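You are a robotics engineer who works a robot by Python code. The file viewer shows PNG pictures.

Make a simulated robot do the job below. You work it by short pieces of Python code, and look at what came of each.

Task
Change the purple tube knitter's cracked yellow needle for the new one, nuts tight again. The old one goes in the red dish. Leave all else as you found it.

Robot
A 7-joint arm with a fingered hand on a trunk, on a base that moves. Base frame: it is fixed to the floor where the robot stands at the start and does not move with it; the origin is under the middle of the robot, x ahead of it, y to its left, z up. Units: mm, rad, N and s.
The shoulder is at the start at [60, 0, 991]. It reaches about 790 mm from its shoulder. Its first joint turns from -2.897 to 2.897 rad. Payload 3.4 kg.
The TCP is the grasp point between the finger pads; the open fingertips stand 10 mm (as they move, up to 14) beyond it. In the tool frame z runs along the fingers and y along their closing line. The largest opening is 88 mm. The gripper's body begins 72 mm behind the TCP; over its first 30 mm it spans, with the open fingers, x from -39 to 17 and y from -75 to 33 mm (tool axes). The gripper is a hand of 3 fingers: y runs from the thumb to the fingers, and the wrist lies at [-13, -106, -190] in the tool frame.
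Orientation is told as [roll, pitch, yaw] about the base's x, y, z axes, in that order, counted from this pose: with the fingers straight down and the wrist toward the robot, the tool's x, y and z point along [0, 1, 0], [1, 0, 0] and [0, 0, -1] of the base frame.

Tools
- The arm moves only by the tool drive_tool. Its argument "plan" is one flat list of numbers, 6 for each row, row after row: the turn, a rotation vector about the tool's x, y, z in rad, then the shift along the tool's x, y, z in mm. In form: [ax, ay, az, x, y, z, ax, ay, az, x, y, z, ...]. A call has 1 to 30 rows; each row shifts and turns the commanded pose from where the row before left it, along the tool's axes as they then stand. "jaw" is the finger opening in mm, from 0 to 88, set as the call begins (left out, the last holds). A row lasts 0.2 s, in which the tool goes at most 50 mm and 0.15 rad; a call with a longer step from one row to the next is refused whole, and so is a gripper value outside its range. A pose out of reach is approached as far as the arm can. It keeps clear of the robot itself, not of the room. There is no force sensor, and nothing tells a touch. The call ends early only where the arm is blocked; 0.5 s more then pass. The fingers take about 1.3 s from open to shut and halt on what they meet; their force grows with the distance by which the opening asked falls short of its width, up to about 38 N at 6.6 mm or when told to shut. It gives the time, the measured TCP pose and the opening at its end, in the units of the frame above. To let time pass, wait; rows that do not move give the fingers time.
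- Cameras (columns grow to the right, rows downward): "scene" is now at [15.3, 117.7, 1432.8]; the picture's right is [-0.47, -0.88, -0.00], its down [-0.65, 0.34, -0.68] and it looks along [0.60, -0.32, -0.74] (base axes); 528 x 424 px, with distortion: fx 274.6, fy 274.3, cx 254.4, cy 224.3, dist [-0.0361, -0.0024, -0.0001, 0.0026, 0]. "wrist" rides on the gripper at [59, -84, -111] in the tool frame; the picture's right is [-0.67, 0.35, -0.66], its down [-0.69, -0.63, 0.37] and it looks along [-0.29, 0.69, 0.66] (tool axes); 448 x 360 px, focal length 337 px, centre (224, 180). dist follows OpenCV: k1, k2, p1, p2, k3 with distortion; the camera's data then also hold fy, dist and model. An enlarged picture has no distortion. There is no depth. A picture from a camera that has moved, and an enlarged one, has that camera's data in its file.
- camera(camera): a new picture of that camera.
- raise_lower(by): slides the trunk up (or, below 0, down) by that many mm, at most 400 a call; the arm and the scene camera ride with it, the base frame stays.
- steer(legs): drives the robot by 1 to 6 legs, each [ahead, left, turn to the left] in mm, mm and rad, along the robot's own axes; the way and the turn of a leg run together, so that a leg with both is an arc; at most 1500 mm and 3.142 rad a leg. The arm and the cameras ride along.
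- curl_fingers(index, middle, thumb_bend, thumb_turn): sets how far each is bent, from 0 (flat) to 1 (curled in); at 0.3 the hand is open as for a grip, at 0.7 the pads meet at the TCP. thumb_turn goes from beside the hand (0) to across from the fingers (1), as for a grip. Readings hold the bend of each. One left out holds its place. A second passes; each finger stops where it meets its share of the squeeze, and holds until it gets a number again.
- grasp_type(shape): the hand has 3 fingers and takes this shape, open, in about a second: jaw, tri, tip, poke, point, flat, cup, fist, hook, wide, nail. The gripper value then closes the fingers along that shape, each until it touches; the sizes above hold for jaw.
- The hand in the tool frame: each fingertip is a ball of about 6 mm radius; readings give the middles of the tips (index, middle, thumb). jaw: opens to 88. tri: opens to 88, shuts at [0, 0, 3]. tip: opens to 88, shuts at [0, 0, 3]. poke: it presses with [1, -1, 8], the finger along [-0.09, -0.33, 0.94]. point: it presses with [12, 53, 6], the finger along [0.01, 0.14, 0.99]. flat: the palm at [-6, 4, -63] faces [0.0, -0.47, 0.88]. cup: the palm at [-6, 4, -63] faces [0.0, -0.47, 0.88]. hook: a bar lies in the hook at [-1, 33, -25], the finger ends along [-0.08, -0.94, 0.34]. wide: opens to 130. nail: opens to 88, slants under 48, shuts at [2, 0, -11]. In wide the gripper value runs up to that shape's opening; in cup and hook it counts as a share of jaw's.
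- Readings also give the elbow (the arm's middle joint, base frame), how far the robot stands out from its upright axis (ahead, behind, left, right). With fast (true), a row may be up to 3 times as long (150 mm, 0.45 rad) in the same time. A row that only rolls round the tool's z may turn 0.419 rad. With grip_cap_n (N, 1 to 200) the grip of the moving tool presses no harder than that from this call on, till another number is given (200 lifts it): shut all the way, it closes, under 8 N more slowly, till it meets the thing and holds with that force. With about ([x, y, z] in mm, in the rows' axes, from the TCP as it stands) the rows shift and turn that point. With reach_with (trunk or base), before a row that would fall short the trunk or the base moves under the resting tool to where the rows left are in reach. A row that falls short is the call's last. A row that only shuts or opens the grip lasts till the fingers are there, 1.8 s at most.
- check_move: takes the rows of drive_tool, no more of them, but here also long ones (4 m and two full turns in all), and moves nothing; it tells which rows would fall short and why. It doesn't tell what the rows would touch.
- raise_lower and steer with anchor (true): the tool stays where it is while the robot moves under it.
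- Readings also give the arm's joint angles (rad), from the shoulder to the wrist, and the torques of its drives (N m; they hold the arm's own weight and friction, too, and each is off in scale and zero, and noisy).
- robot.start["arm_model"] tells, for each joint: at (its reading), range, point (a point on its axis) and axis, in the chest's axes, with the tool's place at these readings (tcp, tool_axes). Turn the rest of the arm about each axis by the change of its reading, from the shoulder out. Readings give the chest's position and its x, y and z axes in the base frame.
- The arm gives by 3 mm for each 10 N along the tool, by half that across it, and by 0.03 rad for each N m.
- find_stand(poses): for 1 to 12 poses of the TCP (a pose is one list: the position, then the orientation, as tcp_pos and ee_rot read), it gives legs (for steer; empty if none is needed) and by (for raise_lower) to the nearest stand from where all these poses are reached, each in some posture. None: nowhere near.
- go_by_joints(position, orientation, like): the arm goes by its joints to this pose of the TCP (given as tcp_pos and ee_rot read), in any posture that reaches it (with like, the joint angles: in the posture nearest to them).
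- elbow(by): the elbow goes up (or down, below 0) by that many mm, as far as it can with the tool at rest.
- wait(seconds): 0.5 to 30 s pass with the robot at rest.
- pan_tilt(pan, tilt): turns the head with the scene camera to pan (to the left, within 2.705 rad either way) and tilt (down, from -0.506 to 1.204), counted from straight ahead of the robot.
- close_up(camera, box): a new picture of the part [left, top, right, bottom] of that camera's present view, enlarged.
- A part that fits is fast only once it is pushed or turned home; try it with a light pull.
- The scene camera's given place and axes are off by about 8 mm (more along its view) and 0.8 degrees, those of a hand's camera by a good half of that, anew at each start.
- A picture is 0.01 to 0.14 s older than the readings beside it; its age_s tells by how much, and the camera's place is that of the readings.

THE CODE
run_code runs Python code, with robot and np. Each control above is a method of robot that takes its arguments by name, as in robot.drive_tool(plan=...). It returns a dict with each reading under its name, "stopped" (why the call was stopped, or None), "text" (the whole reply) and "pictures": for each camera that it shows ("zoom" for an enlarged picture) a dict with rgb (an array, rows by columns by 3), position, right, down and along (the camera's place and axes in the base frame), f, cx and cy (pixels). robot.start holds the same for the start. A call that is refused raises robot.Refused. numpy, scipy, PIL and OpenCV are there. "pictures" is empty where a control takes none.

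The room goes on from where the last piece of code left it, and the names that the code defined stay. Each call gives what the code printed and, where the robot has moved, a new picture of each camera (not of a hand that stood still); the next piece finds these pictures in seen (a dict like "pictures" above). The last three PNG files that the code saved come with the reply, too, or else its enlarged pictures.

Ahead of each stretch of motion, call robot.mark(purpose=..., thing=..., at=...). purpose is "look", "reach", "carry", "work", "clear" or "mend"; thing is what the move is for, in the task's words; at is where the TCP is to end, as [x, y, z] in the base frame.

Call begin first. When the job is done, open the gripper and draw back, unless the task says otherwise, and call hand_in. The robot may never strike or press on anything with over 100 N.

Request:
begin()

```text
The code runs in /workdir/runs/start0.
t: 0.0
tcp_pos: [254.6, -290.1, 1158.0]
ee_rot: [-0.001, 0.0, 0.001]
finger_gap: 87.6
shape: jaw
bend: [0.3, 0.3, 0.3, 0.97]
fingertips: [[4.4, 49.1, 1.6], [-9.5, 49.6, 3.2], [0.5, -49.8, 0.8]]
joint angles: [0.602, -0.08, -0.628, 1.433, 0.557, 1.539, -1.185]
joint torques: [-0.25, -4.14, 0.41, -4.94, 0.44, -0.14, 0.04]
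elbow: [54.7, -19.0, 1254.8]
trunk travel left (down, up): [-464.0, 126.0]
robot x, y, heading: [0.1, 1.8, 0.003]
stands out: [318.0, 245.0, 239.0, 348.0]
chest position: [0.3, 0.1, 990.0]
chest axes: [[1.0, 0.0, 0.0008], [0.0, 1.0, -0.0001], [-0.0008, 0.0001, 1.0]]
head pan, tilt: [-0.487, 0.827]
at 0 s; pictures: scene, wrist
```

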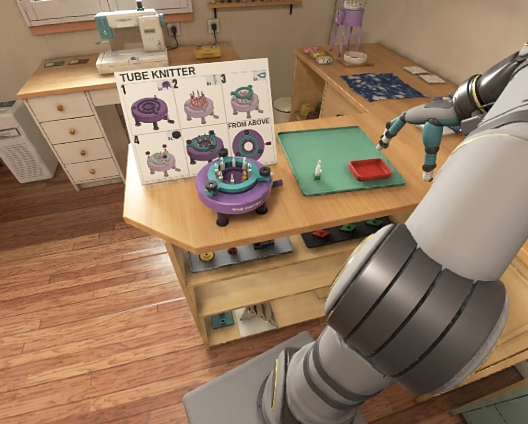

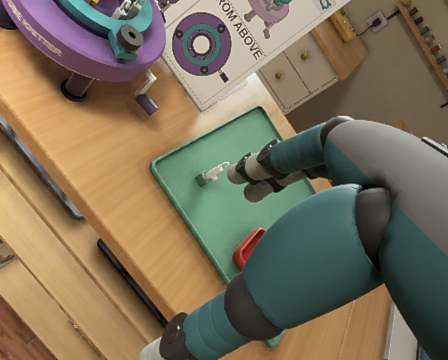

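```python
from PIL import Image
import os
def save(p,name,scale=1):
    im=Image.fromarray(np.asarray(p['rgb']).astype(np.uint8))
    if scale!=1: im=im.resize((int(im.width*scale),int(im.height*scale)),Image.LANCZOS)
    im.save(name)
def cu(cam,box,name,scale=1):
    r=robot.close_up(camera=cam,box=box); p=r['pictures']['zoom']; save(p,name,scale); return p
print(robot.start.keys())
print(robot.start['arm_model'])
z1=cu('scene',[110,55,285,190],'a.png',2)
z2=cu('scene',[185,145,295,235],'b.png',2)
z3=cu('scene',[295,135,405,205],'c.png',2)
print({k:v for k,v in z1.items() if k!='rgb'},z1['rgb'].shape)
```

```text
dict_keys(['stopped', 'text', 't', 'tcp_pos', 'ee_rot', 'finger_gap', 'shape', 'bend', 'fingertips', 'joint angles', 'joint torques', 'elbow', 'trunk travel left (down, up)', 'robot x, y, heading', 'stands out', 'chest position', 'chest axes', 'head pan, tilt', 'pictures', 'arm_model'])
{'at': [0.60196, -0.08063, -0.62797, 1.43292, 0.55693, 1.53903, -1.18438], 'range': [[-2.86234, 2.86234], [-1.46608, 2.05949], [-2.56563, 2.56563], [0.03491, 2.56563], [-2.86234, 2.86234], [-2.00713, 2.00713], [-3.00197, 3.00197]], 'point': [[60.7, -0.1, -153.2], [60.8, -0.1, 0.3], [55.7, 3.4, 78.2], [55.1, -20.5, 262.1], [83.1, -106.6, 315.6], [150.7, -302.2, 358.0], [192.7, -302.2, 302.1]], 'axis': [[-0.0008, 0.0001, -1.0], [0.5663, 0.8242, -0.0003], [-0.0655, 0.0454, 0.9968], [0.941, 0.3353, 0.0466], [0.3199, -0.9259, 0.201], [0.7403, 0.3767, 0.5568], [0.6011, 0.0, -0.7992]], 'slides': [False, False, False, False, False, False, False], 'tcp': [256.4, -289.5, 168.1], 'tool_axes': [[0.0001, 1.0, 0.0], [1.0, -0.0001, -0.0009], [-0.0009, 0.0, -1.0]]}
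{'position': array([  15.3,  117.7, 1432.8]), 'right': array([-4.679e-01, -8.838e-01, -2.000e-04]), 'down': array([-0.6497,  0.3442, -0.6777]), 'along': array([ 0.599 , -0.317 , -0.7353]), 'f': 805.5, 'cx': 437.7, 'cy': 518.8, 'age_s': 0.041} (425, 528, 3)
at 0 s; pictures: a.png, b.png, c.png
```

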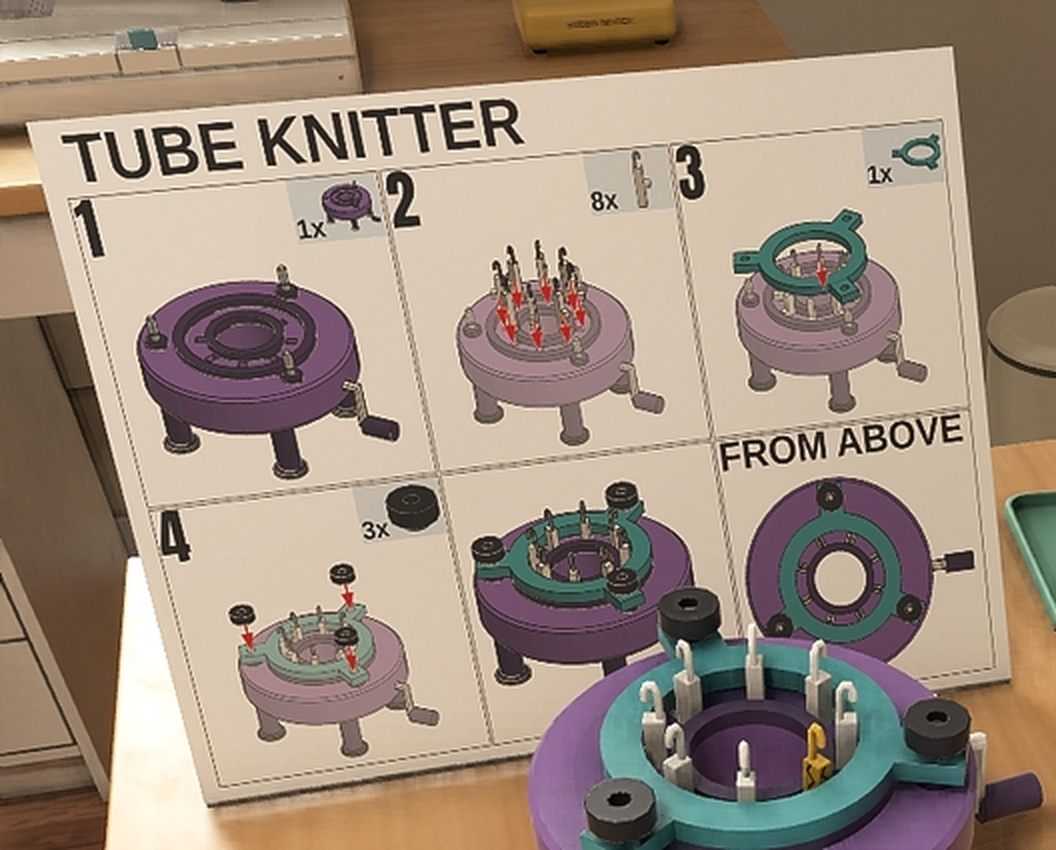

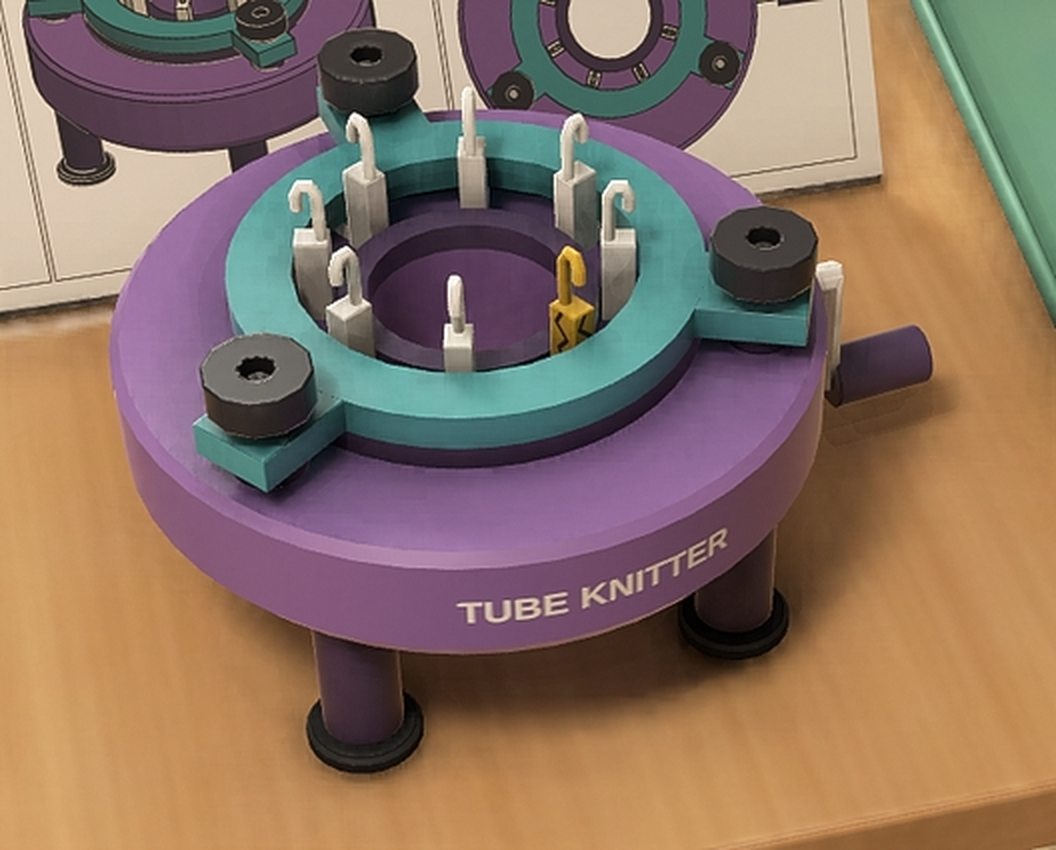

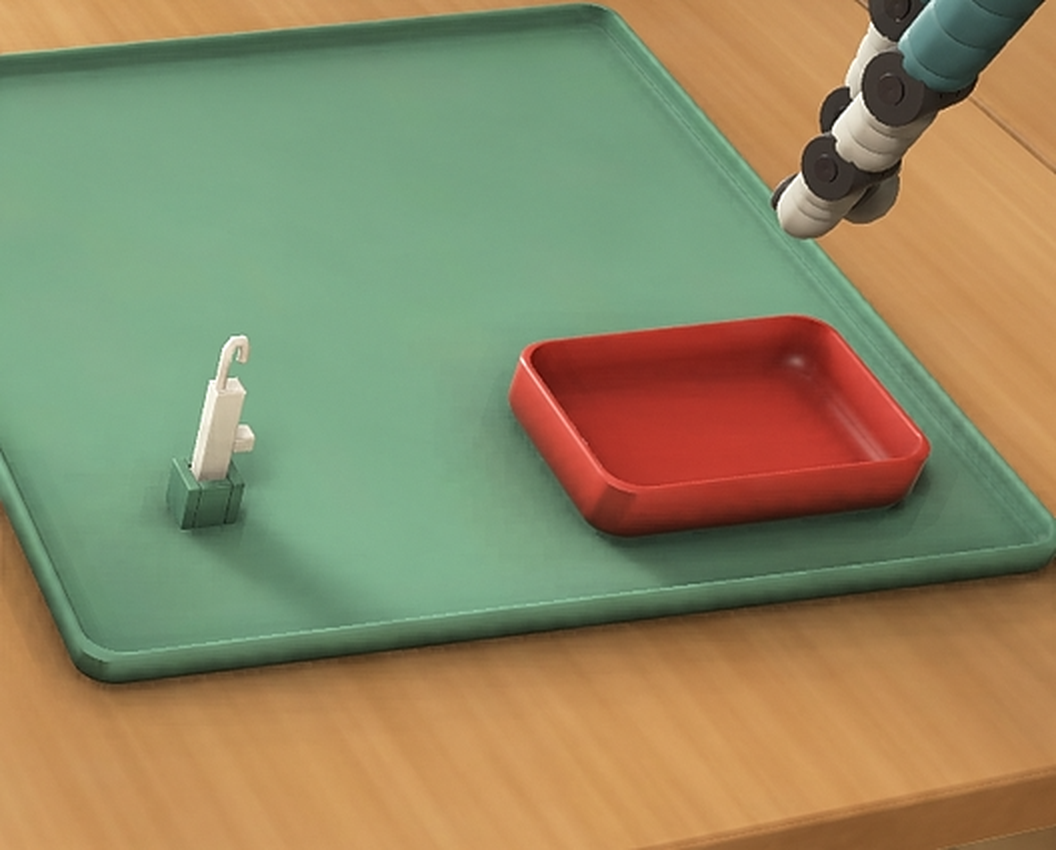

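```python
z1=cu('scene',[122,80,182,135],'a.png',2)
z2=cu('scene',[170,72,230,127],'b.png',2)
z3=cu('scene',[215,65,275,120],'c.png',2)
```

```text
at 0 s; pictures: a.png, b.png, c.png
```

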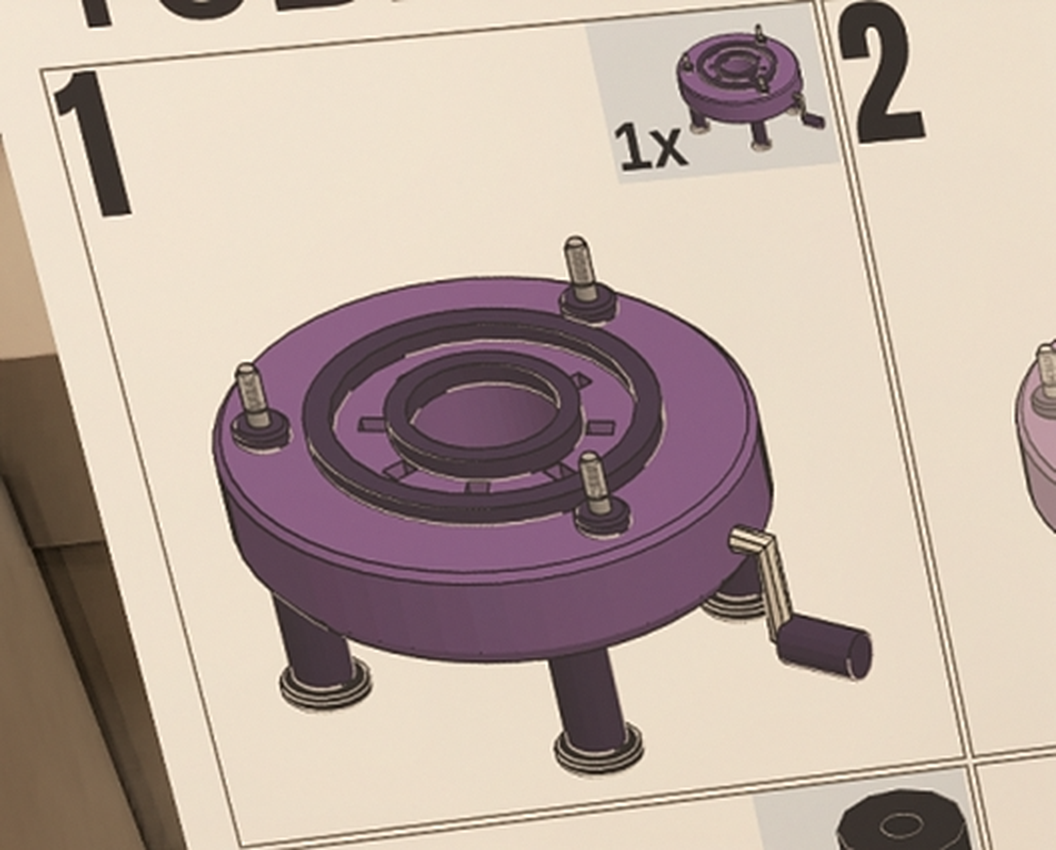

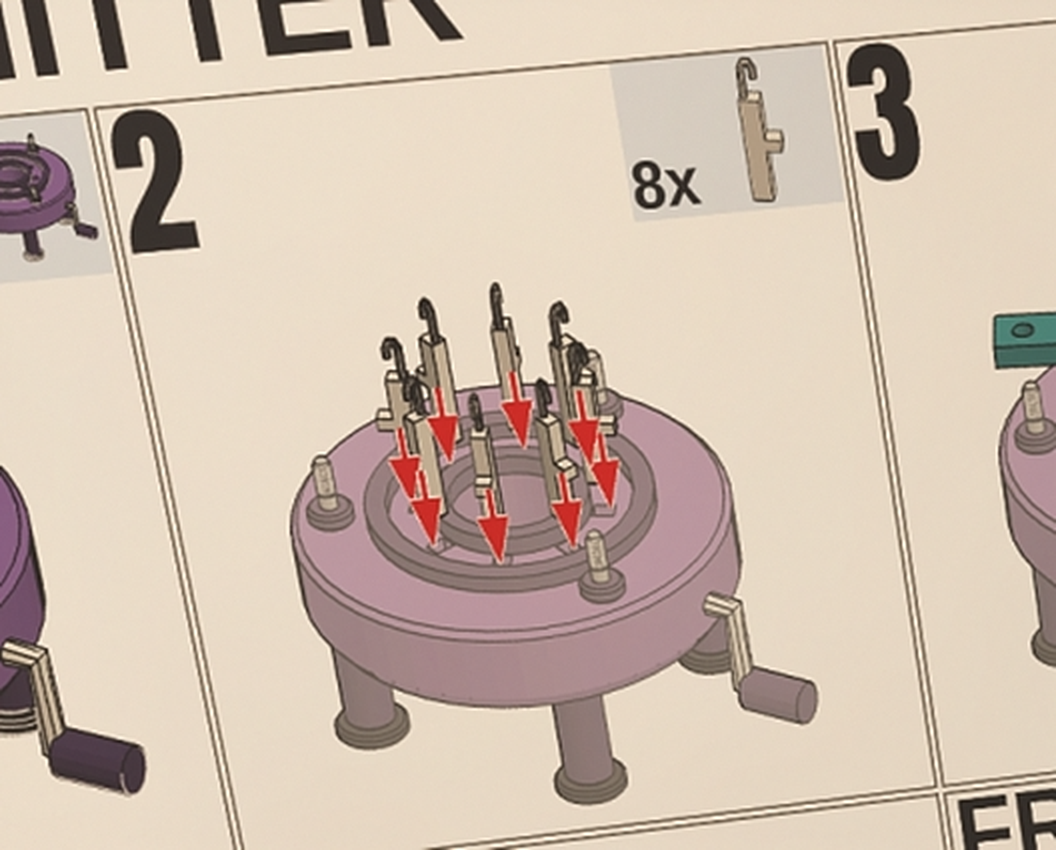

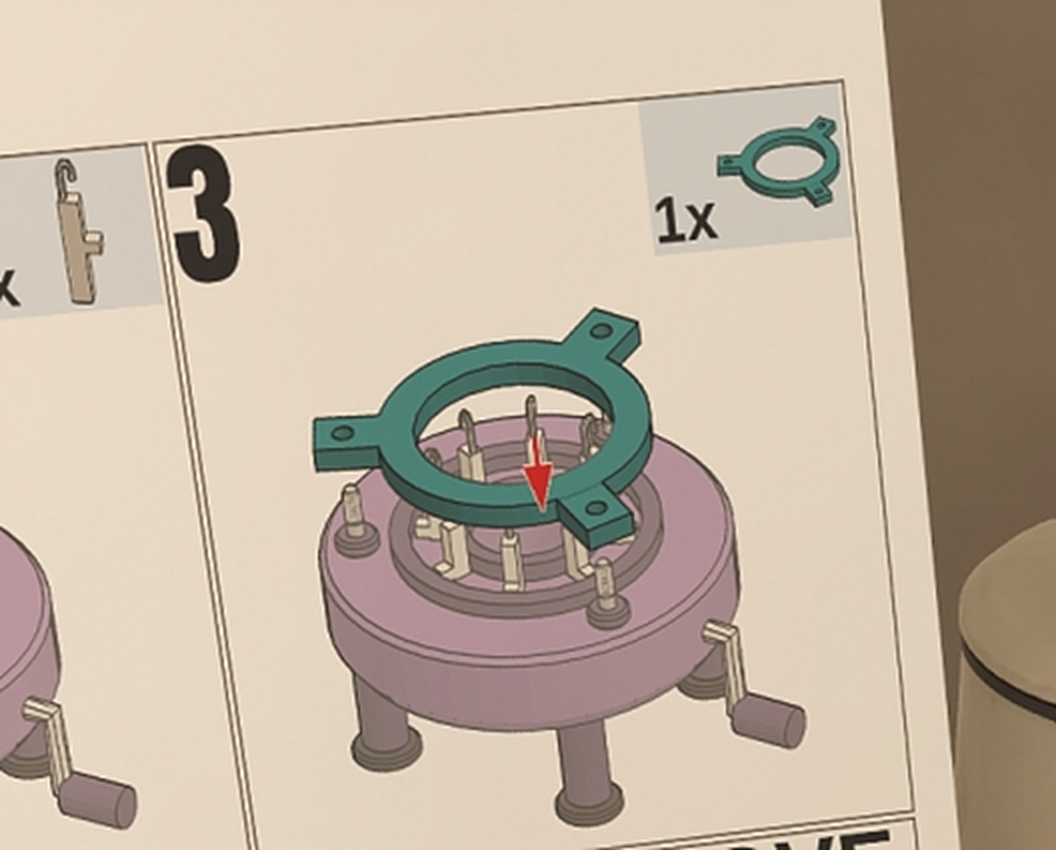

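```python
z1=cu('scene',[132,125,192,185],'a.png',2)
z2=cu('wrist',[0,0,180,130],'b.png',2)
z3=cu('wrist',[175,140,255,205],'c.png',2)
```

```text
at 0 s; pictures: a.png, b.png, c.png
```

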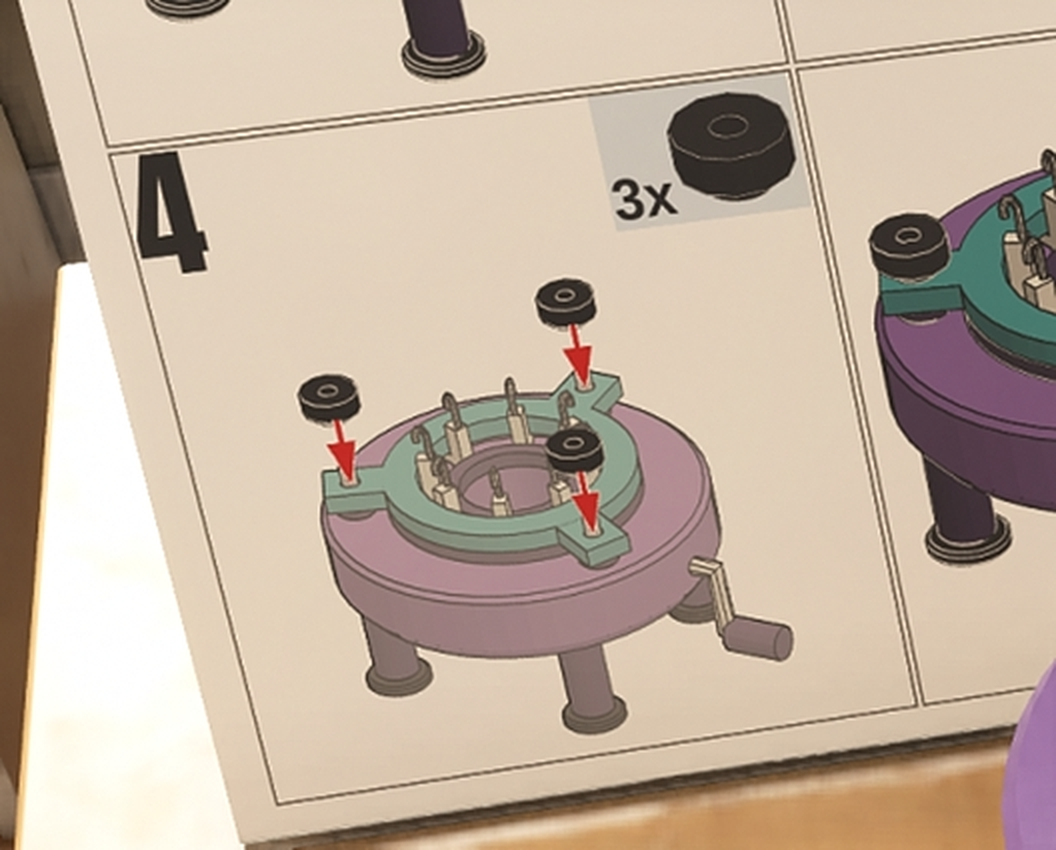

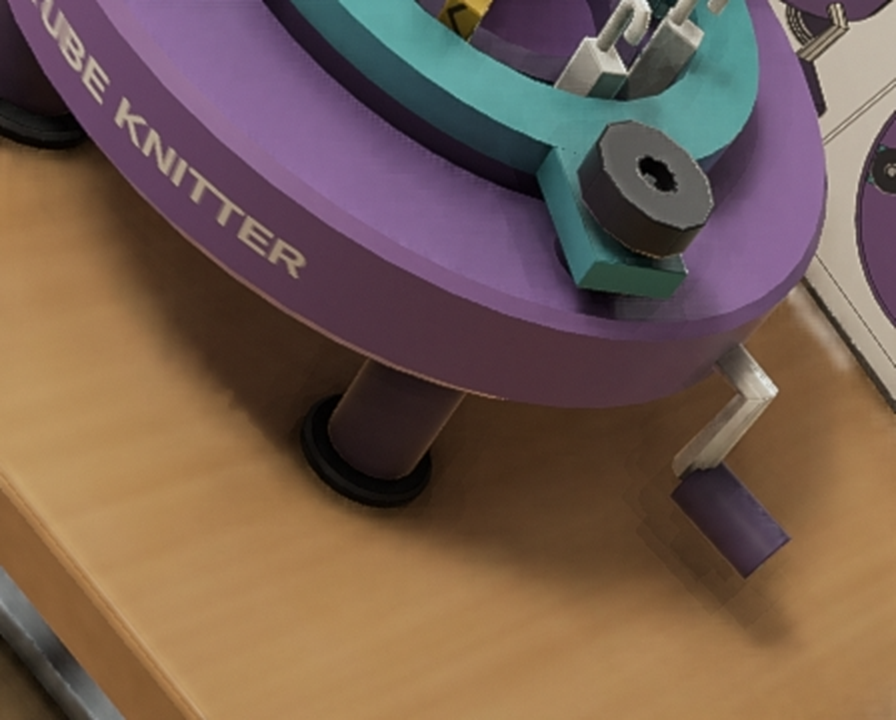

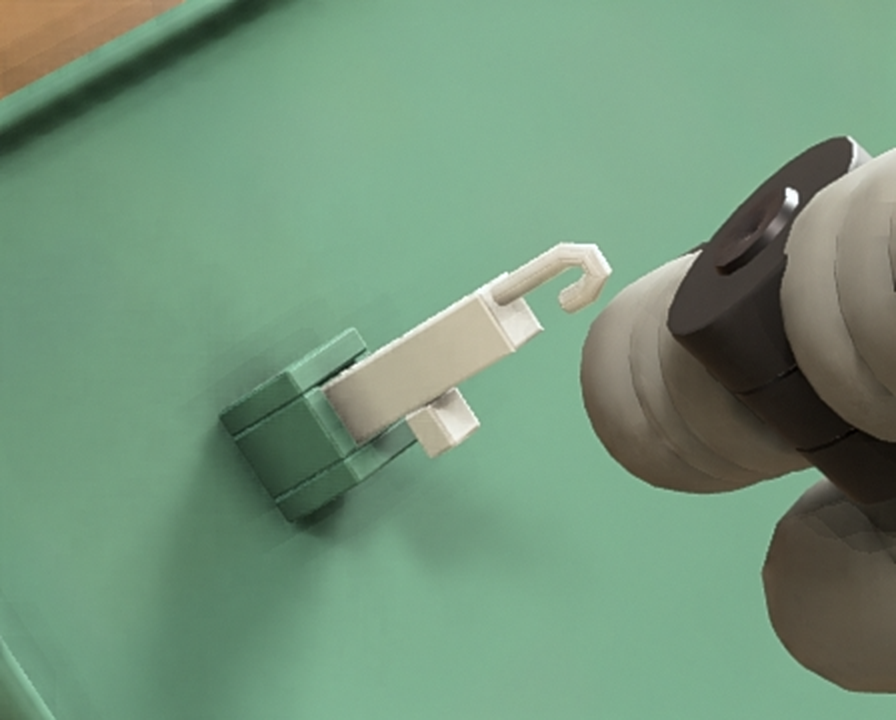

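```python
import cv2
from scipy.spatial.transform import Rotation as Rot
from scipy.optimize import least_squares
np.set_printoptions(precision=2,suppress=True,linewidth=150)
def camR(p):
    M=np.array([p['right'],p['down'],p['along']],float).T
    U,S,Vt=np.linalg.svd(M); return U@Vt
def ray(p,u,v,s=1):
    u=(u+0.5)/s-0.5; v=(v+0.5)/s-0.5
    if p.get('dist') is not None:
        K=np.array([[p['f'],0,p['cx']],[0,p.get('fy',p['f']),p['cy']],[0,0,1]])
        x,y=cv2.undistortPoints(np.array([[[u,v]]],float),K,np.array(p['dist'],float))[0,0]
    else: x=(u-p['cx'])/p['f']; y=(v-p['cy'])/p['f']
    d=camR(p)@np.array([x,y,1.]); return np.array(p['position'],float),d/np.linalg.norm(d)
def tri(*rays):
    A=np.zeros((3,3));b=np.zeros(3)
    for o,d in rays:
        M=np.eye(3)-np.outer(d,d);A+=M;b+=M@o
    X=np.linalg.solve(A,b)
    return X,np.array([np.linalg.norm(np.cross(X-o,d)) for o,d in rays])
def onz(r,z):
    o,d=r; return o+d*(z-o[2])/d[2]
def proj(p,X,s=1):
    X=np.atleast_2d(X); c=(X-p['position'])@camR(p)
    uv=np.c_[c[:,0]/c[:,2]*p['f']+p['cx'],c[:,1]/c[:,2]*p['f']+p['cy']]
    return (uv+0.5)*s-0.5
S_k=cu('scene',[185,145,295,235],'x.png'); S_t=cu('scene',[295,135,405,205],'x.png')
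W_k=cu('wrist',[0,0,180,130],'x.png'); W_n=cu('wrist',[175,140,255,205],'x.png')
os.remove('x.png')
print('nutR',tri(ray(S_k,765,237,2),ray(W_k,657,174,2)))
print('foot',tri(ray(S_k,735,622,2),ray(W_k,366,448,2)))
print('tab corner',tri(ray(S_k,810,315,2),ray(W_k,591,262,2)))
print('hook top',tri(ray(S_t,238,337,2),ray(W_n,603,256,2)))
print('holder corner',tri(ray(S_t,182,529,2),ray(W_n,219,416,2)))
print(seen['wrist'] if 'seen' in globals() and False else {k:v for k,v in W_k.items() if k!='rgb'})
print(robot.start['pictures']['scene'].keys())
S_n=cu('scene',[300,153,335,186],'a.png',2)
S_r=cu('scene',[203,150,277,200],'b.png',2)
```

```text
nutR (array([ 483.78, -160.56, 1030.42]), array([4.88, 4.88]))
foot (array([ 469.04, -146.36,  913.24]), array([3.21, 3.21]))
tab corner (array([ 465.35, -164.33, 1016.33]), array([5.16, 5.16]))
hook top (array([ 499.23, -345.61,  990.9 ]), array([3.92, 3.92]))
holder corner (array([ 495.64, -335.84,  927.01]), array([3.51, 3.51]))
{'position': array([ 170.4, -229.4, 1270.7]), 'right': array([ 0.35, -0.67,  0.66]), 'down': array([-0.63, -0.69, -0.36]), 'along': array([ 0.69, -0.28, -0.66]), 'f': 839.8, 'cx': 557.5, 'cy': 448.0, 'age_s': 0.036}
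dict_keys(['position', 'right', 'down', 'along', 'f', 'cx', 'cy', 'fy', 'dist', 'model', 'age_s', 'rgb'])
at 0 s; pictures: a.png, b.png
```

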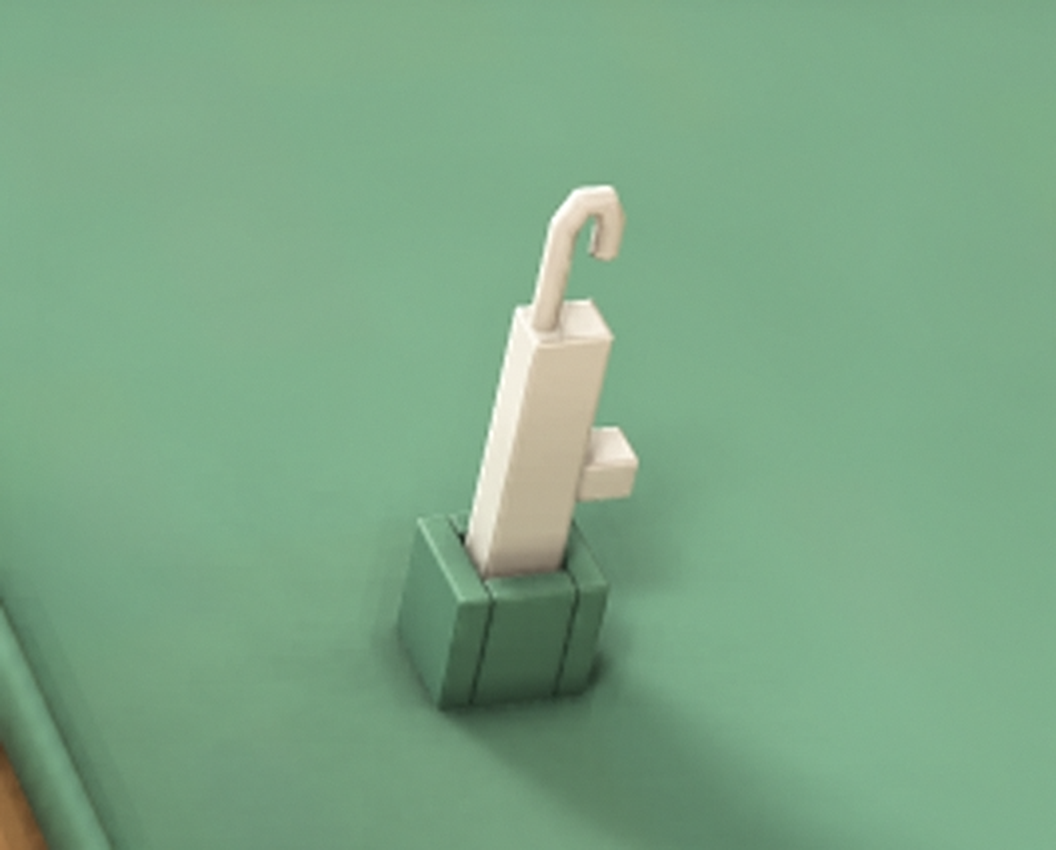

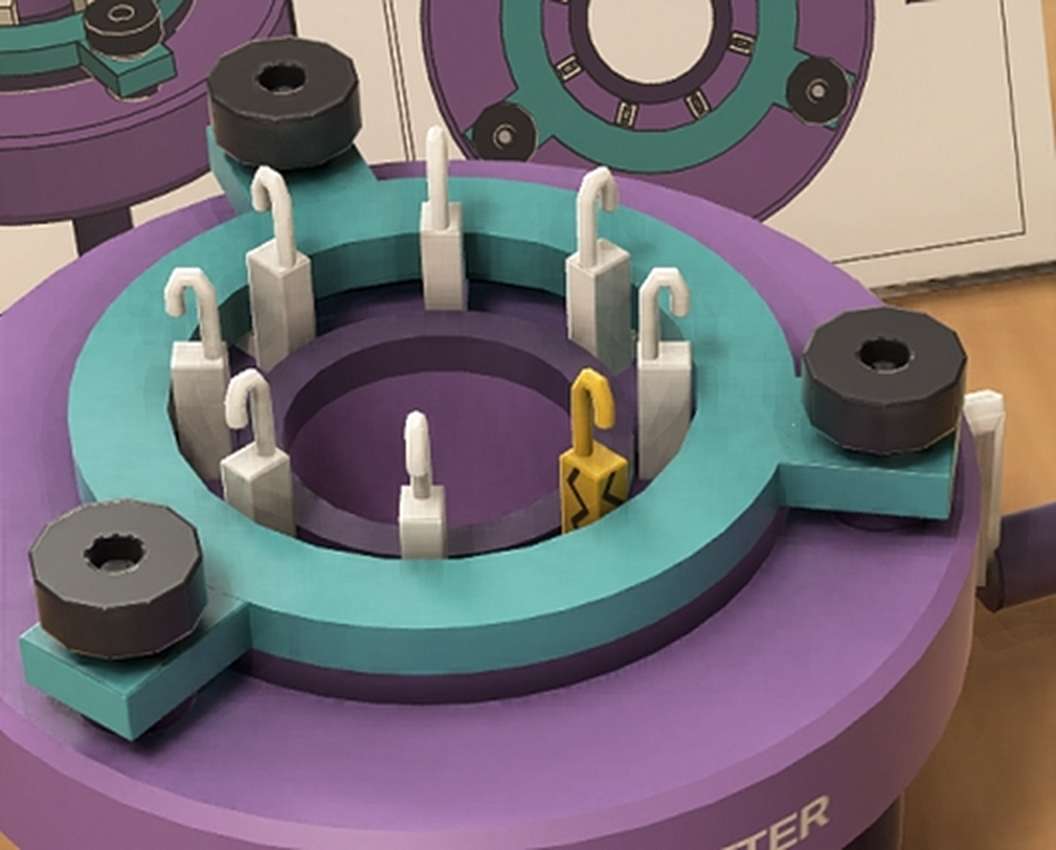

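```python
S0=robot.start['pictures']['scene']; W0=robot.start['pictures']['wrist']
zt=1030
N={k:onz(ray(S_r,*uv,2),zt) for k,uv in dict(R=(884,355),F=(282,77),L=(115,552)).items()}
print(N, [np.linalg.norm(N[a]-N[b]) for a,b in ['RF','FL','LR']])
C=np.mean(list(N.values()),0); print('centre',C)
print('nut dia',np.linalg.norm(onz(ray(S_r,802,355,2),zt)-onz(ray(S_r,967,358,2),zt)))
for uv in [(587,372),(416,413),(246,372),(186,270),(265,170),(436,129),(600,170),(663,270)]:
    print(onz(ray(S_r,*uv,2),1048))
print('card bottom',onz(ray(S0,143,184),918),onz(ray(S0,277,163),918))
print('dish',[onz(ray(S_t,*uv,2),945) for uv in [(515,348),(810,314),(935,462),(620,495)]])
print('tray',[onz(ray(S0,*uv),928) for uv in [(277,132),(360,125),(406,183),(304,196)]])
print('table',[onz(ray(S0,*uv),918) for uv in [(124,216),(198,250),(420,203),(130,140)]])
W_c=cu('wrist',[150,0,350,125],'a.png',2)
S_c=cu('scene',[205,50,305,175],'b.png',2)
```

```text
{'R': array([ 491.5 , -163.34, 1030.  ]), 'F': array([ 619.58, -106.36, 1030.  ]), 'L': array([ 503.56,  -26.65, 1030.  ])} [np.float64(140.1847914849288), np.float64(140.7649065755783), np.float64(137.21700392987466)]
centre [ 538.21  -98.78 1030.  ]
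nut dia 28.339418114922804
[ 488.91 -105.62 1048.  ]
[ 492.01  -76.34 1048.  ]
[ 515.    -56.38 1048.  ]
[ 546.    -58.63 1048.  ]
[ 567.07  -82.11 1048.  ]
[ 564.68 -113.67 1048.  ]
[ 539.86 -133.46 1048.  ]
[ 508.4  -129.59 1048.  ]
card bottom [734.8  113.01 918.  ] [ 638.01 -294.01  918.  ]
dish [array([ 508.96, -472.91,  945.  ]), array([ 478.47, -571.65,  945.  ]), array([ 401.48, -546.31,  945.  ]), array([ 434.38, -449.08,  945.  ])]
tray [array([ 792.87, -386.72,  928.  ]), array([ 692.96, -694.01,  928.  ]), array([ 364.43, -569.56,  928.  ]), array([ 456.53, -270.85,  928.  ])]
table [array([623.32, 187.85, 918.  ]), array([424.09,  51.67, 918.  ]), array([ 290.88, -547.73,  918.  ]), array([1014.14,  100.42,  918.  ])]
at 0 s; pictures: a.png, b.png
```

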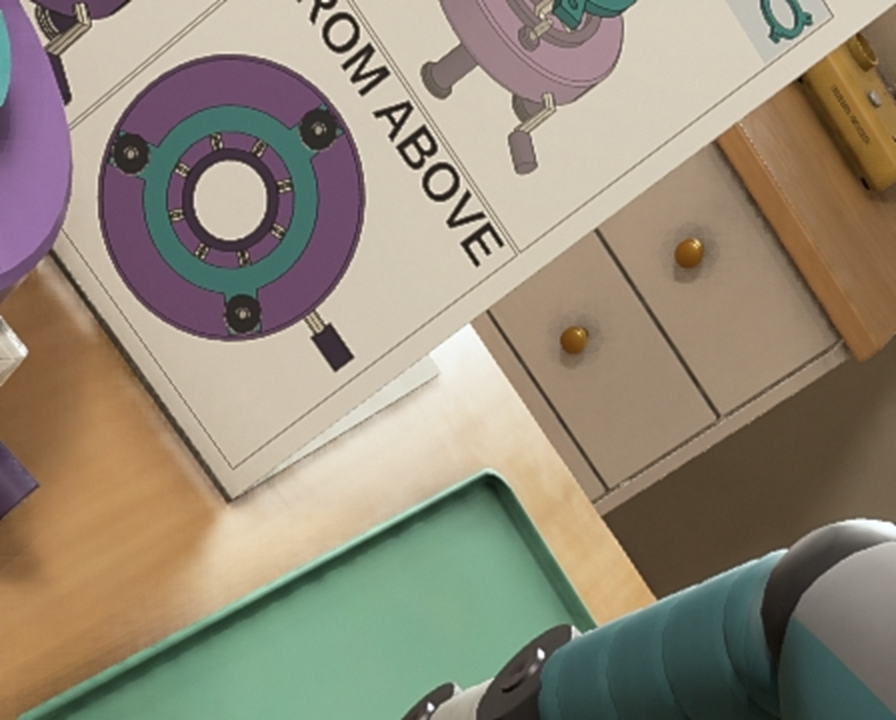

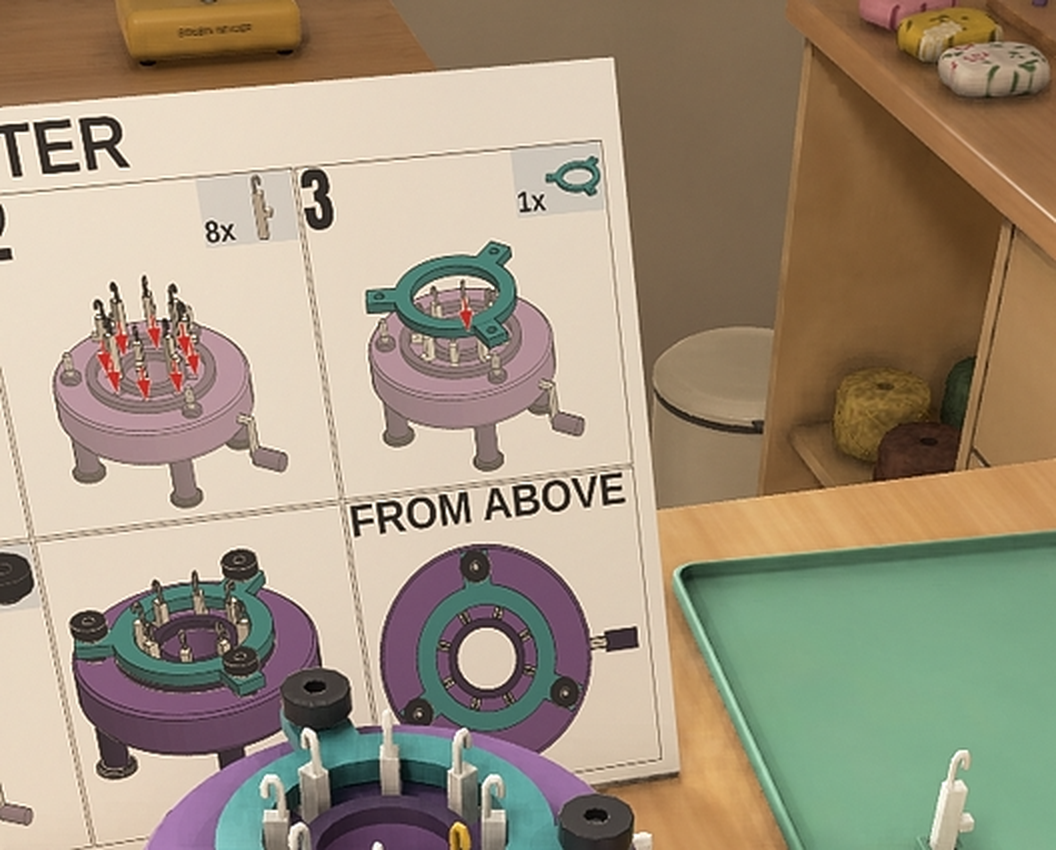

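```python
for a,b in [((632,465),(520,255)),((602,141),(833,16)),((662,759),(233,468)),((679,774),(231,501))]:
    print(tri(ray(S_c,*a,2),ray(W_c,*b,2)))
AM=robot.start['arm_model']
q0=np.array(AM['at']);AX=np.array(AM['axis']);AX/=np.linalg.norm(AX,axis=1)[:,None];PT=np.array(AM['point']);RG=np.array(AM['range'])
T0=np.array(AM['tcp']);R0=np.array(AM['tool_axes']).T
RD=np.array([[0,1,0],[1,0,0],[0,0,-1.]]).T
def Rof(rot): return Rot.from_euler('xyz',rot).as_matrix()@RD
def rotof(R): return Rot.from_matrix(R@RD.T).as_euler('xyz')
def fk(q,full=False):
    R=np.eye(3);t=np.zeros(3);P=[];A=[]
    for i in range(7):
        P.append(R@PT[i]+t);A.append(R@AX[i])
        Ri=Rot.from_rotvec(AX[i]*(q[i]-q0[i])).as_matrix()
        t=t+R@(PT[i]-Ri@PT[i]);R=R@Ri
    if full: return R@T0+t,R@R0,np.array(P),np.array(A)
    return R@T0+t,R@R0
def ik(p,R,q,it=60):
    q=q.copy()
    for _ in range(it):
        x,Rc,P,A=fk(q,True)
        e=np.r_[(p-x)/300,Rot.from_matrix(R@Rc.T).as_rotvec()]
        if np.linalg.norm(e)<1e-4: break
        J=np.r_[np.cross(A,x-P).T/300,A.T]
        dq=J.T@np.linalg.solve(J@J.T+1e-3*np.eye(6),e)
        dq*=min(1,0.3/np.abs(dq).max())
        q=np.clip(q+dq,RG[:,0],RG[:,1])
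    return q,np.linalg.norm(e)
Nn={'R':np.array([486,-161,1024.]),'F':np.array([614,-104,1024.]),'L':np.array([498,-24,1024.])}
for ch in [990,1060,1116]:
  for k,p in Nn.items():
    qq,e=ik(p-[0,0,ch],Rof([0,0,0]),q0)
    out=[]
    for sg in (1,-1):
        q=qq.copy();last=0
        for y in np.arange(0,3.2,0.1):
            q2,e=ik(p-[0,0,ch],Rof([0,0,sg*y]),q)
            if e>2e-3: break
            q=q2;last=sg*y
        out.append((round(last,2),q.round(2)))
    print(ch,k,qq.round(2),out)
```

```text
(array([ 690.48, -293.5 , 1039.49]), array([8.32, 8.32]))
(array([ 753.62, -307.43, 1150.97]), array([10.23, 10.23]))
(array([ 623.37, -277.77,  931.24]), array([6.19, 6.19]))
(array([ 620.63, -286.16,  922.06]), array([5.98, 5.98]))
990 R [ 0.33  0.07 -0.17  1.72  0.43  0.81 -0.71] [(np.float64(1.6), array([ 0.54,  0.79, -0.01,  0.68,  0.59,  1.99, -1.99])), (np.float64(-2.4), array([ 0.06,  0.69, -0.2 ,  0.85, -0.43,  1.96,  2.07]))]
990 F [ 0.21  0.48 -0.07  1.18  0.24  0.87 -0.36] [(np.float64(0.8), array([ 0.43,  0.88,  0.19,  0.53,  0.43,  1.45, -1.12])), (np.float64(-1.4), array([-0.17,  0.91, -0.57,  0.55, -0.17,  1.54,  1.23]))]
990 L [ 0.38 -0.05  0.26  1.85  0.12  0.7  -0.18] [(np.float64(2.0), array([ 0.38,  0.74,  0.32,  0.8 ,  0.36,  1.96, -2.01])), (np.float64(-2.1), array([ 0.05,  0.61,  0.35,  1.  , -0.69,  1.99,  2.25]))]
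1060 R [ 0.32  0.13 -0.19  1.88  0.56  0.63 -0.88] [(np.float64(1.9), array([ 0.51,  0.9 ,  0.02,  0.73,  0.45,  1.98, -2.31])), (np.float64(-2.7), array([-0.  ,  0.85, -0.44,  0.86, -0.14,  1.94,  2.3 ]))]
1060 F [ 0.19  0.5  -0.09  1.37  0.32  0.67 -0.44] [(np.float64(1.0), array([ 0.45,  0.98,  0.24,  0.6 ,  0.43,  1.43, -1.37])), (np.float64(-1.7), array([-0.11,  1.19, -0.75,  0.28,  0.04,  1.74,  1.51]))]
1060 L [ 0.36  0.02  0.25  2.01  0.13  0.48 -0.21] [(np.float64(2.4), array([ 0.34,  0.88,  0.41,  0.8 ,  0.13,  1.99, -2.37])), (np.float64(-2.5), array([-0.01,  0.77,  0.17,  0.96, -0.44,  1.99,  2.6 ]))]
1116 R [ 0.3   0.22 -0.21  1.96  0.77  0.5  -1.1 ] [(np.float64(2.2), array([ 0.45,  1.02,  0.02,  0.69,  0.31,  1.99, -2.6 ])), (np.float64(-2.9), array([-0.17,  1.12, -1.02,  0.86,  0.41,  1.95,  2.29]))]
1116 F [ 0.17  0.56 -0.12  1.46  0.43  0.53 -0.55] [(np.float64(1.2), array([ 0.42,  1.21,  0.25,  0.35,  0.41,  1.56, -1.54])), (np.float64(-1.8), array([-0.19,  1.27, -0.98,  0.41,  0.27,  1.67,  1.6 ]))]
1116 L [ 0.28  0.11  0.18  2.1   0.16  0.29 -0.25] [(np.float64(2.8), array([ 0.31,  1.  ,  0.52,  0.81, -0.17,  2.  , -2.69])), (np.float64(-3.0), array([-0.12,  0.94, -0.26,  0.85,  0.07,  2.  ,  2.91]))]
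at 0 s; pictures: none, as the robot has not moved
```

```python
LOG=[]
st=robot.start
cmd={'p':np.array(st['tcp_pos'],float),'R':Rof([0,0,0])}
def show(r):
    global st; st=r
    print('t',r['t'],'stop',r['stopped'],'tcp',r['tcp_pos'],'rot',r['ee_rot'],'gap',r['finger_gap'],'| cmd',cmd['p'].round(1),rotof(cmd['R']).round(3).tolist(),'chest z',r['chest position'][2])
    LOG.append({k:v for k,v in r.items() if k not in('pictures','text')})
def rows_to(wps,step=40,astep=0.14):
    p=cmd['p'].copy();R=cmd['R'].copy();rows=[]
    for w in wps:
        p1=np.array(w[0],float);R1=R if w[1] is None else (w[1] if np.ndim(w[1])==2 else Rof([0,0,w[1]] if np.ndim(w[1])==0 else w[1]))
        s=w[2] if len(w)>2 else step
        rv=Rot.from_matrix(R.T@R1).as_rotvec();d=p1-p
        n=max(1,int(np.ceil(max(np.linalg.norm(d)/s,np.linalg.norm(rv)/astep)-1e-9)))
        for i in range(n):
            rows.append(np.r_[rv/n,R.T@(d/n)]);R=R@Rot.from_rotvec(rv/n).as_matrix();p=p+d/n
    return rows,p,R
def drive(rows,**kw):
    r=robot.drive_tool(plan=[float(x) for row in rows for x in row],**kw)
    for row in rows:
        cmd['p']=cmd['p']+cmd['R']@np.array(row[3:]);cmd['R']=cmd['R']@Rot.from_rotvec(row[:3]).as_matrix()
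    show(r); return r
def go(*wps,step=40,astep=0.14,**kw):
    rows,p,R=rows_to(wps,step,astep)
    while len(rows)>30:
        r=drive(rows[:30],**kw);rows=rows[30:]
        if r['stopped']: return r
    return drive(rows,**kw)
def grip(jaw,**kw): return drive([np.zeros(6)],jaw=jaw,**kw)
def mosaic(cam,k=3,box=None):
    # stitches enlarged pictures into one pinhole picture, k times the camera's own scale
    W,H=(448,360) if cam=='wrist' else (528,424)
    l,t,r_,b=box or (0,0,W,H)
    tw,th=W/k,H/k; tiles=[]
    nx=int(np.ceil((r_-l)/tw*1.04-0.045));ny=int(np.ceil((b-t)/th*1.04-0.045))
    for y in np.linspace(t,max(t,b-th),max(ny,1)):
        for x in np.linspace(l,max(l,r_-tw),max(nx,1)):
            tiles.append(robot.close_up(camera=cam,box=[float(x),float(y),float(min(W,x+tw)),float(min(H,y+th))])['pictures']['zoom'])
    f=tiles[0]['f']
    x0=min(-p['cx']/p['f'] for p in tiles);x1=max((p['rgb'].shape[1]-p['cx'])/p['f'] for p in tiles)
    y0=min(-p['cy']/p['f'] for p in tiles);y1=max((p['rgb'].shape[0]-p['cy'])/p['f'] for p in tiles)
    cx,cy=-x0*f,-y0*f;sz=(int((x1-x0)*f),int((y1-y0)*f));out=np.zeros((sz[1],sz[0],3),np.uint8)
    for p in tiles:
        s=f/p['f'];M=np.array([[s,0,cx-s*p['cx']],[0,s,cy-s*p['cy']]])
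        w=cv2.warpAffine(np.asarray(p['rgb'],np.uint8),M,sz,flags=cv2.INTER_CUBIC,borderMode=cv2.BORDER_REPLICATE)
        m=cv2.warpAffine(np.ones(p['rgb'].shape[:2],np.uint8),M,sz,flags=cv2.INTER_NEAREST)>0
        out[m]=w[m]
    P={k_:tiles[0][k_] for k_ in('position','right','down','along')};P.update(f=f,cx=cx,cy=cy,rgb=out,cam=cam,st={k_:v for k_,v in st.items() if k_ not in('pictures','text','arm_model')})
    return P
import time
V={}
t0=time.time();V['w0']=mosaic('wrist',3);V['s0']=mosaic('scene',4,(110,50,450,260));print(time.time()-t0)
save(V['w0'],'a.png');save(V['s0'],'b.png')
```

```text
14.732467889785767
at 0 s; pictures: a.png, b.png
```

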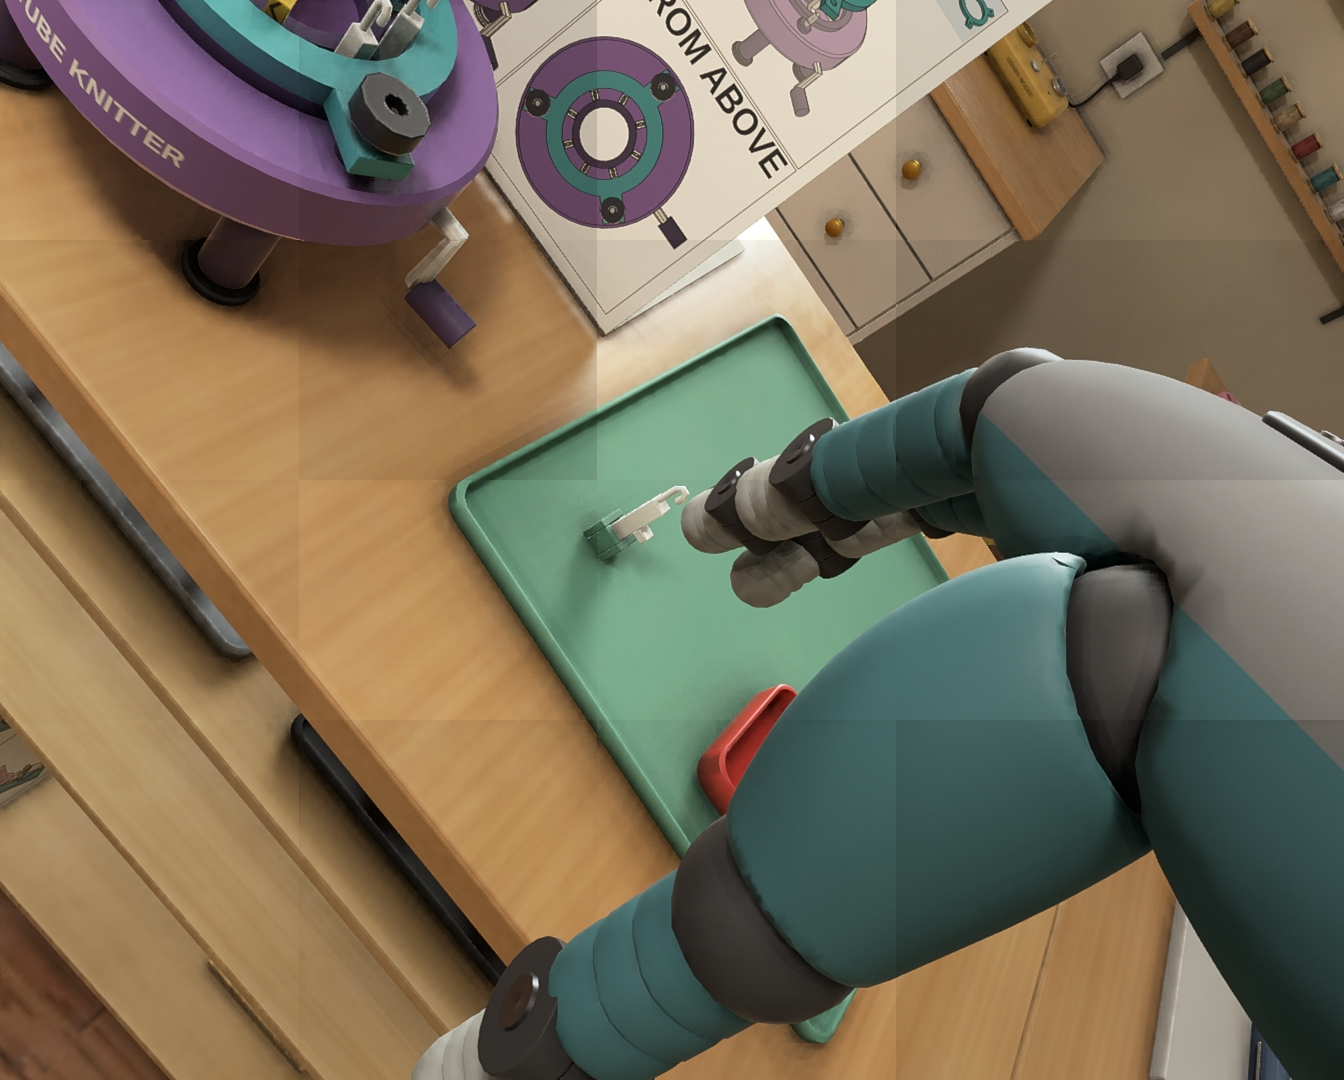

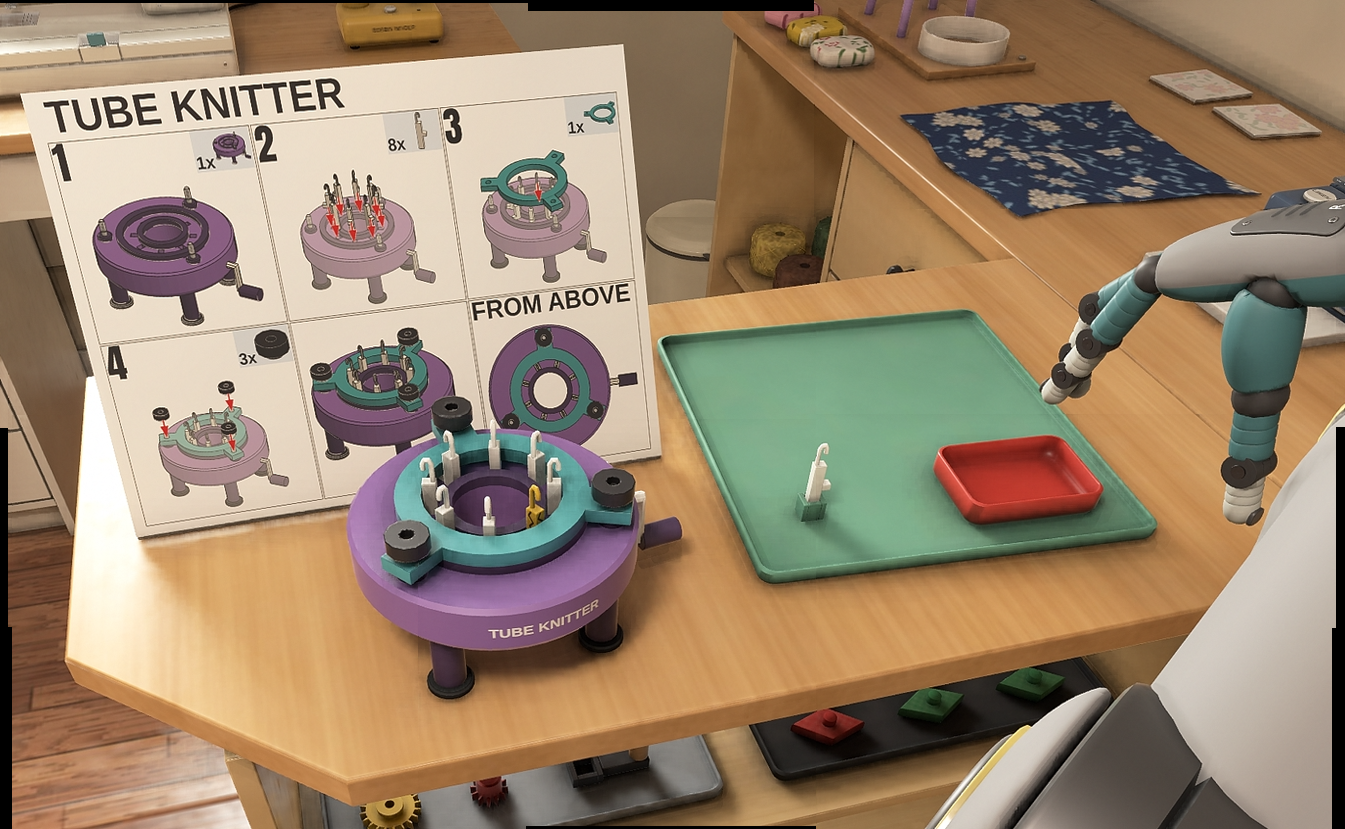

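```python
robot.mark(purpose='reach',thing='right nut',at=[486,-161,1024])
r=robot.raise_lower(by=70,anchor=True);show(r)
r=go(([420,-150,1125],-0.3),jaw=44)
V['w1']=mosaic('wrist',3);V['s1']=mosaic('scene',4,(130,80,400,280))
save(V['w1'],'a.png');save(V['s1'],'b.png');print(r['text'])
```

```text
t 1.8 stop None tcp [255.7, -288.6, 1158.2] rot [-0.001, -0.001, 0.001] gap 87.7 | cmd [ 254.6 -290.1 1158. ] [0.0, 0.0, 0.0] chest z 1060.4
t 4.3 stop None tcp [422.3, -150.6, 1126.0] rot [0.001, 0.002, -0.298] gap 43.7 | cmd [ 420. -150. 1125.] [0.0, 0.0, -0.3] chest z 1060.4
t: 4.3
tcp_pos: [422.3, -150.6, 1126.0]
ee_rot: [0.001, 0.002, -0.298]
finger_gap: 43.7
shape: jaw
bend: [0.5, 0.5, 0.5, 1.0]
fingertips: [[4.4, 27.6, 4.3], [-8.8, 28.6, 2.5], [-0.2, -28.8, 1.6]]
joint angles: [0.503, -0.218, 0.023, 1.92, 0.159, 0.81, -0.253]
joint torques: [-0.33, -3.91, -0.14, -5.76, 0.19, -0.42, -0.01]
elbow: [38.6, 11.8, 1323.4]
joints allow a turn about the tool's z of: [2.094, -1.92]
trunk travel left (down, up): [-534.0, 56.0]
robot x, y, heading: [0.1, 1.8, 0.003]
stands out: [475.0, 245.0, 239.0, 236.0]
chest position: [-1.4, 0.3, 1060.4]
chest axes: [[1.0, 0.0, 0.0006], [0.0, 1.0, -0.0004], [-0.0006, 0.0004, 1.0]]
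head pan, tilt: [-0.487, 0.827]
at 4 s; pictures: scene, wrist, a.png, b.png
```

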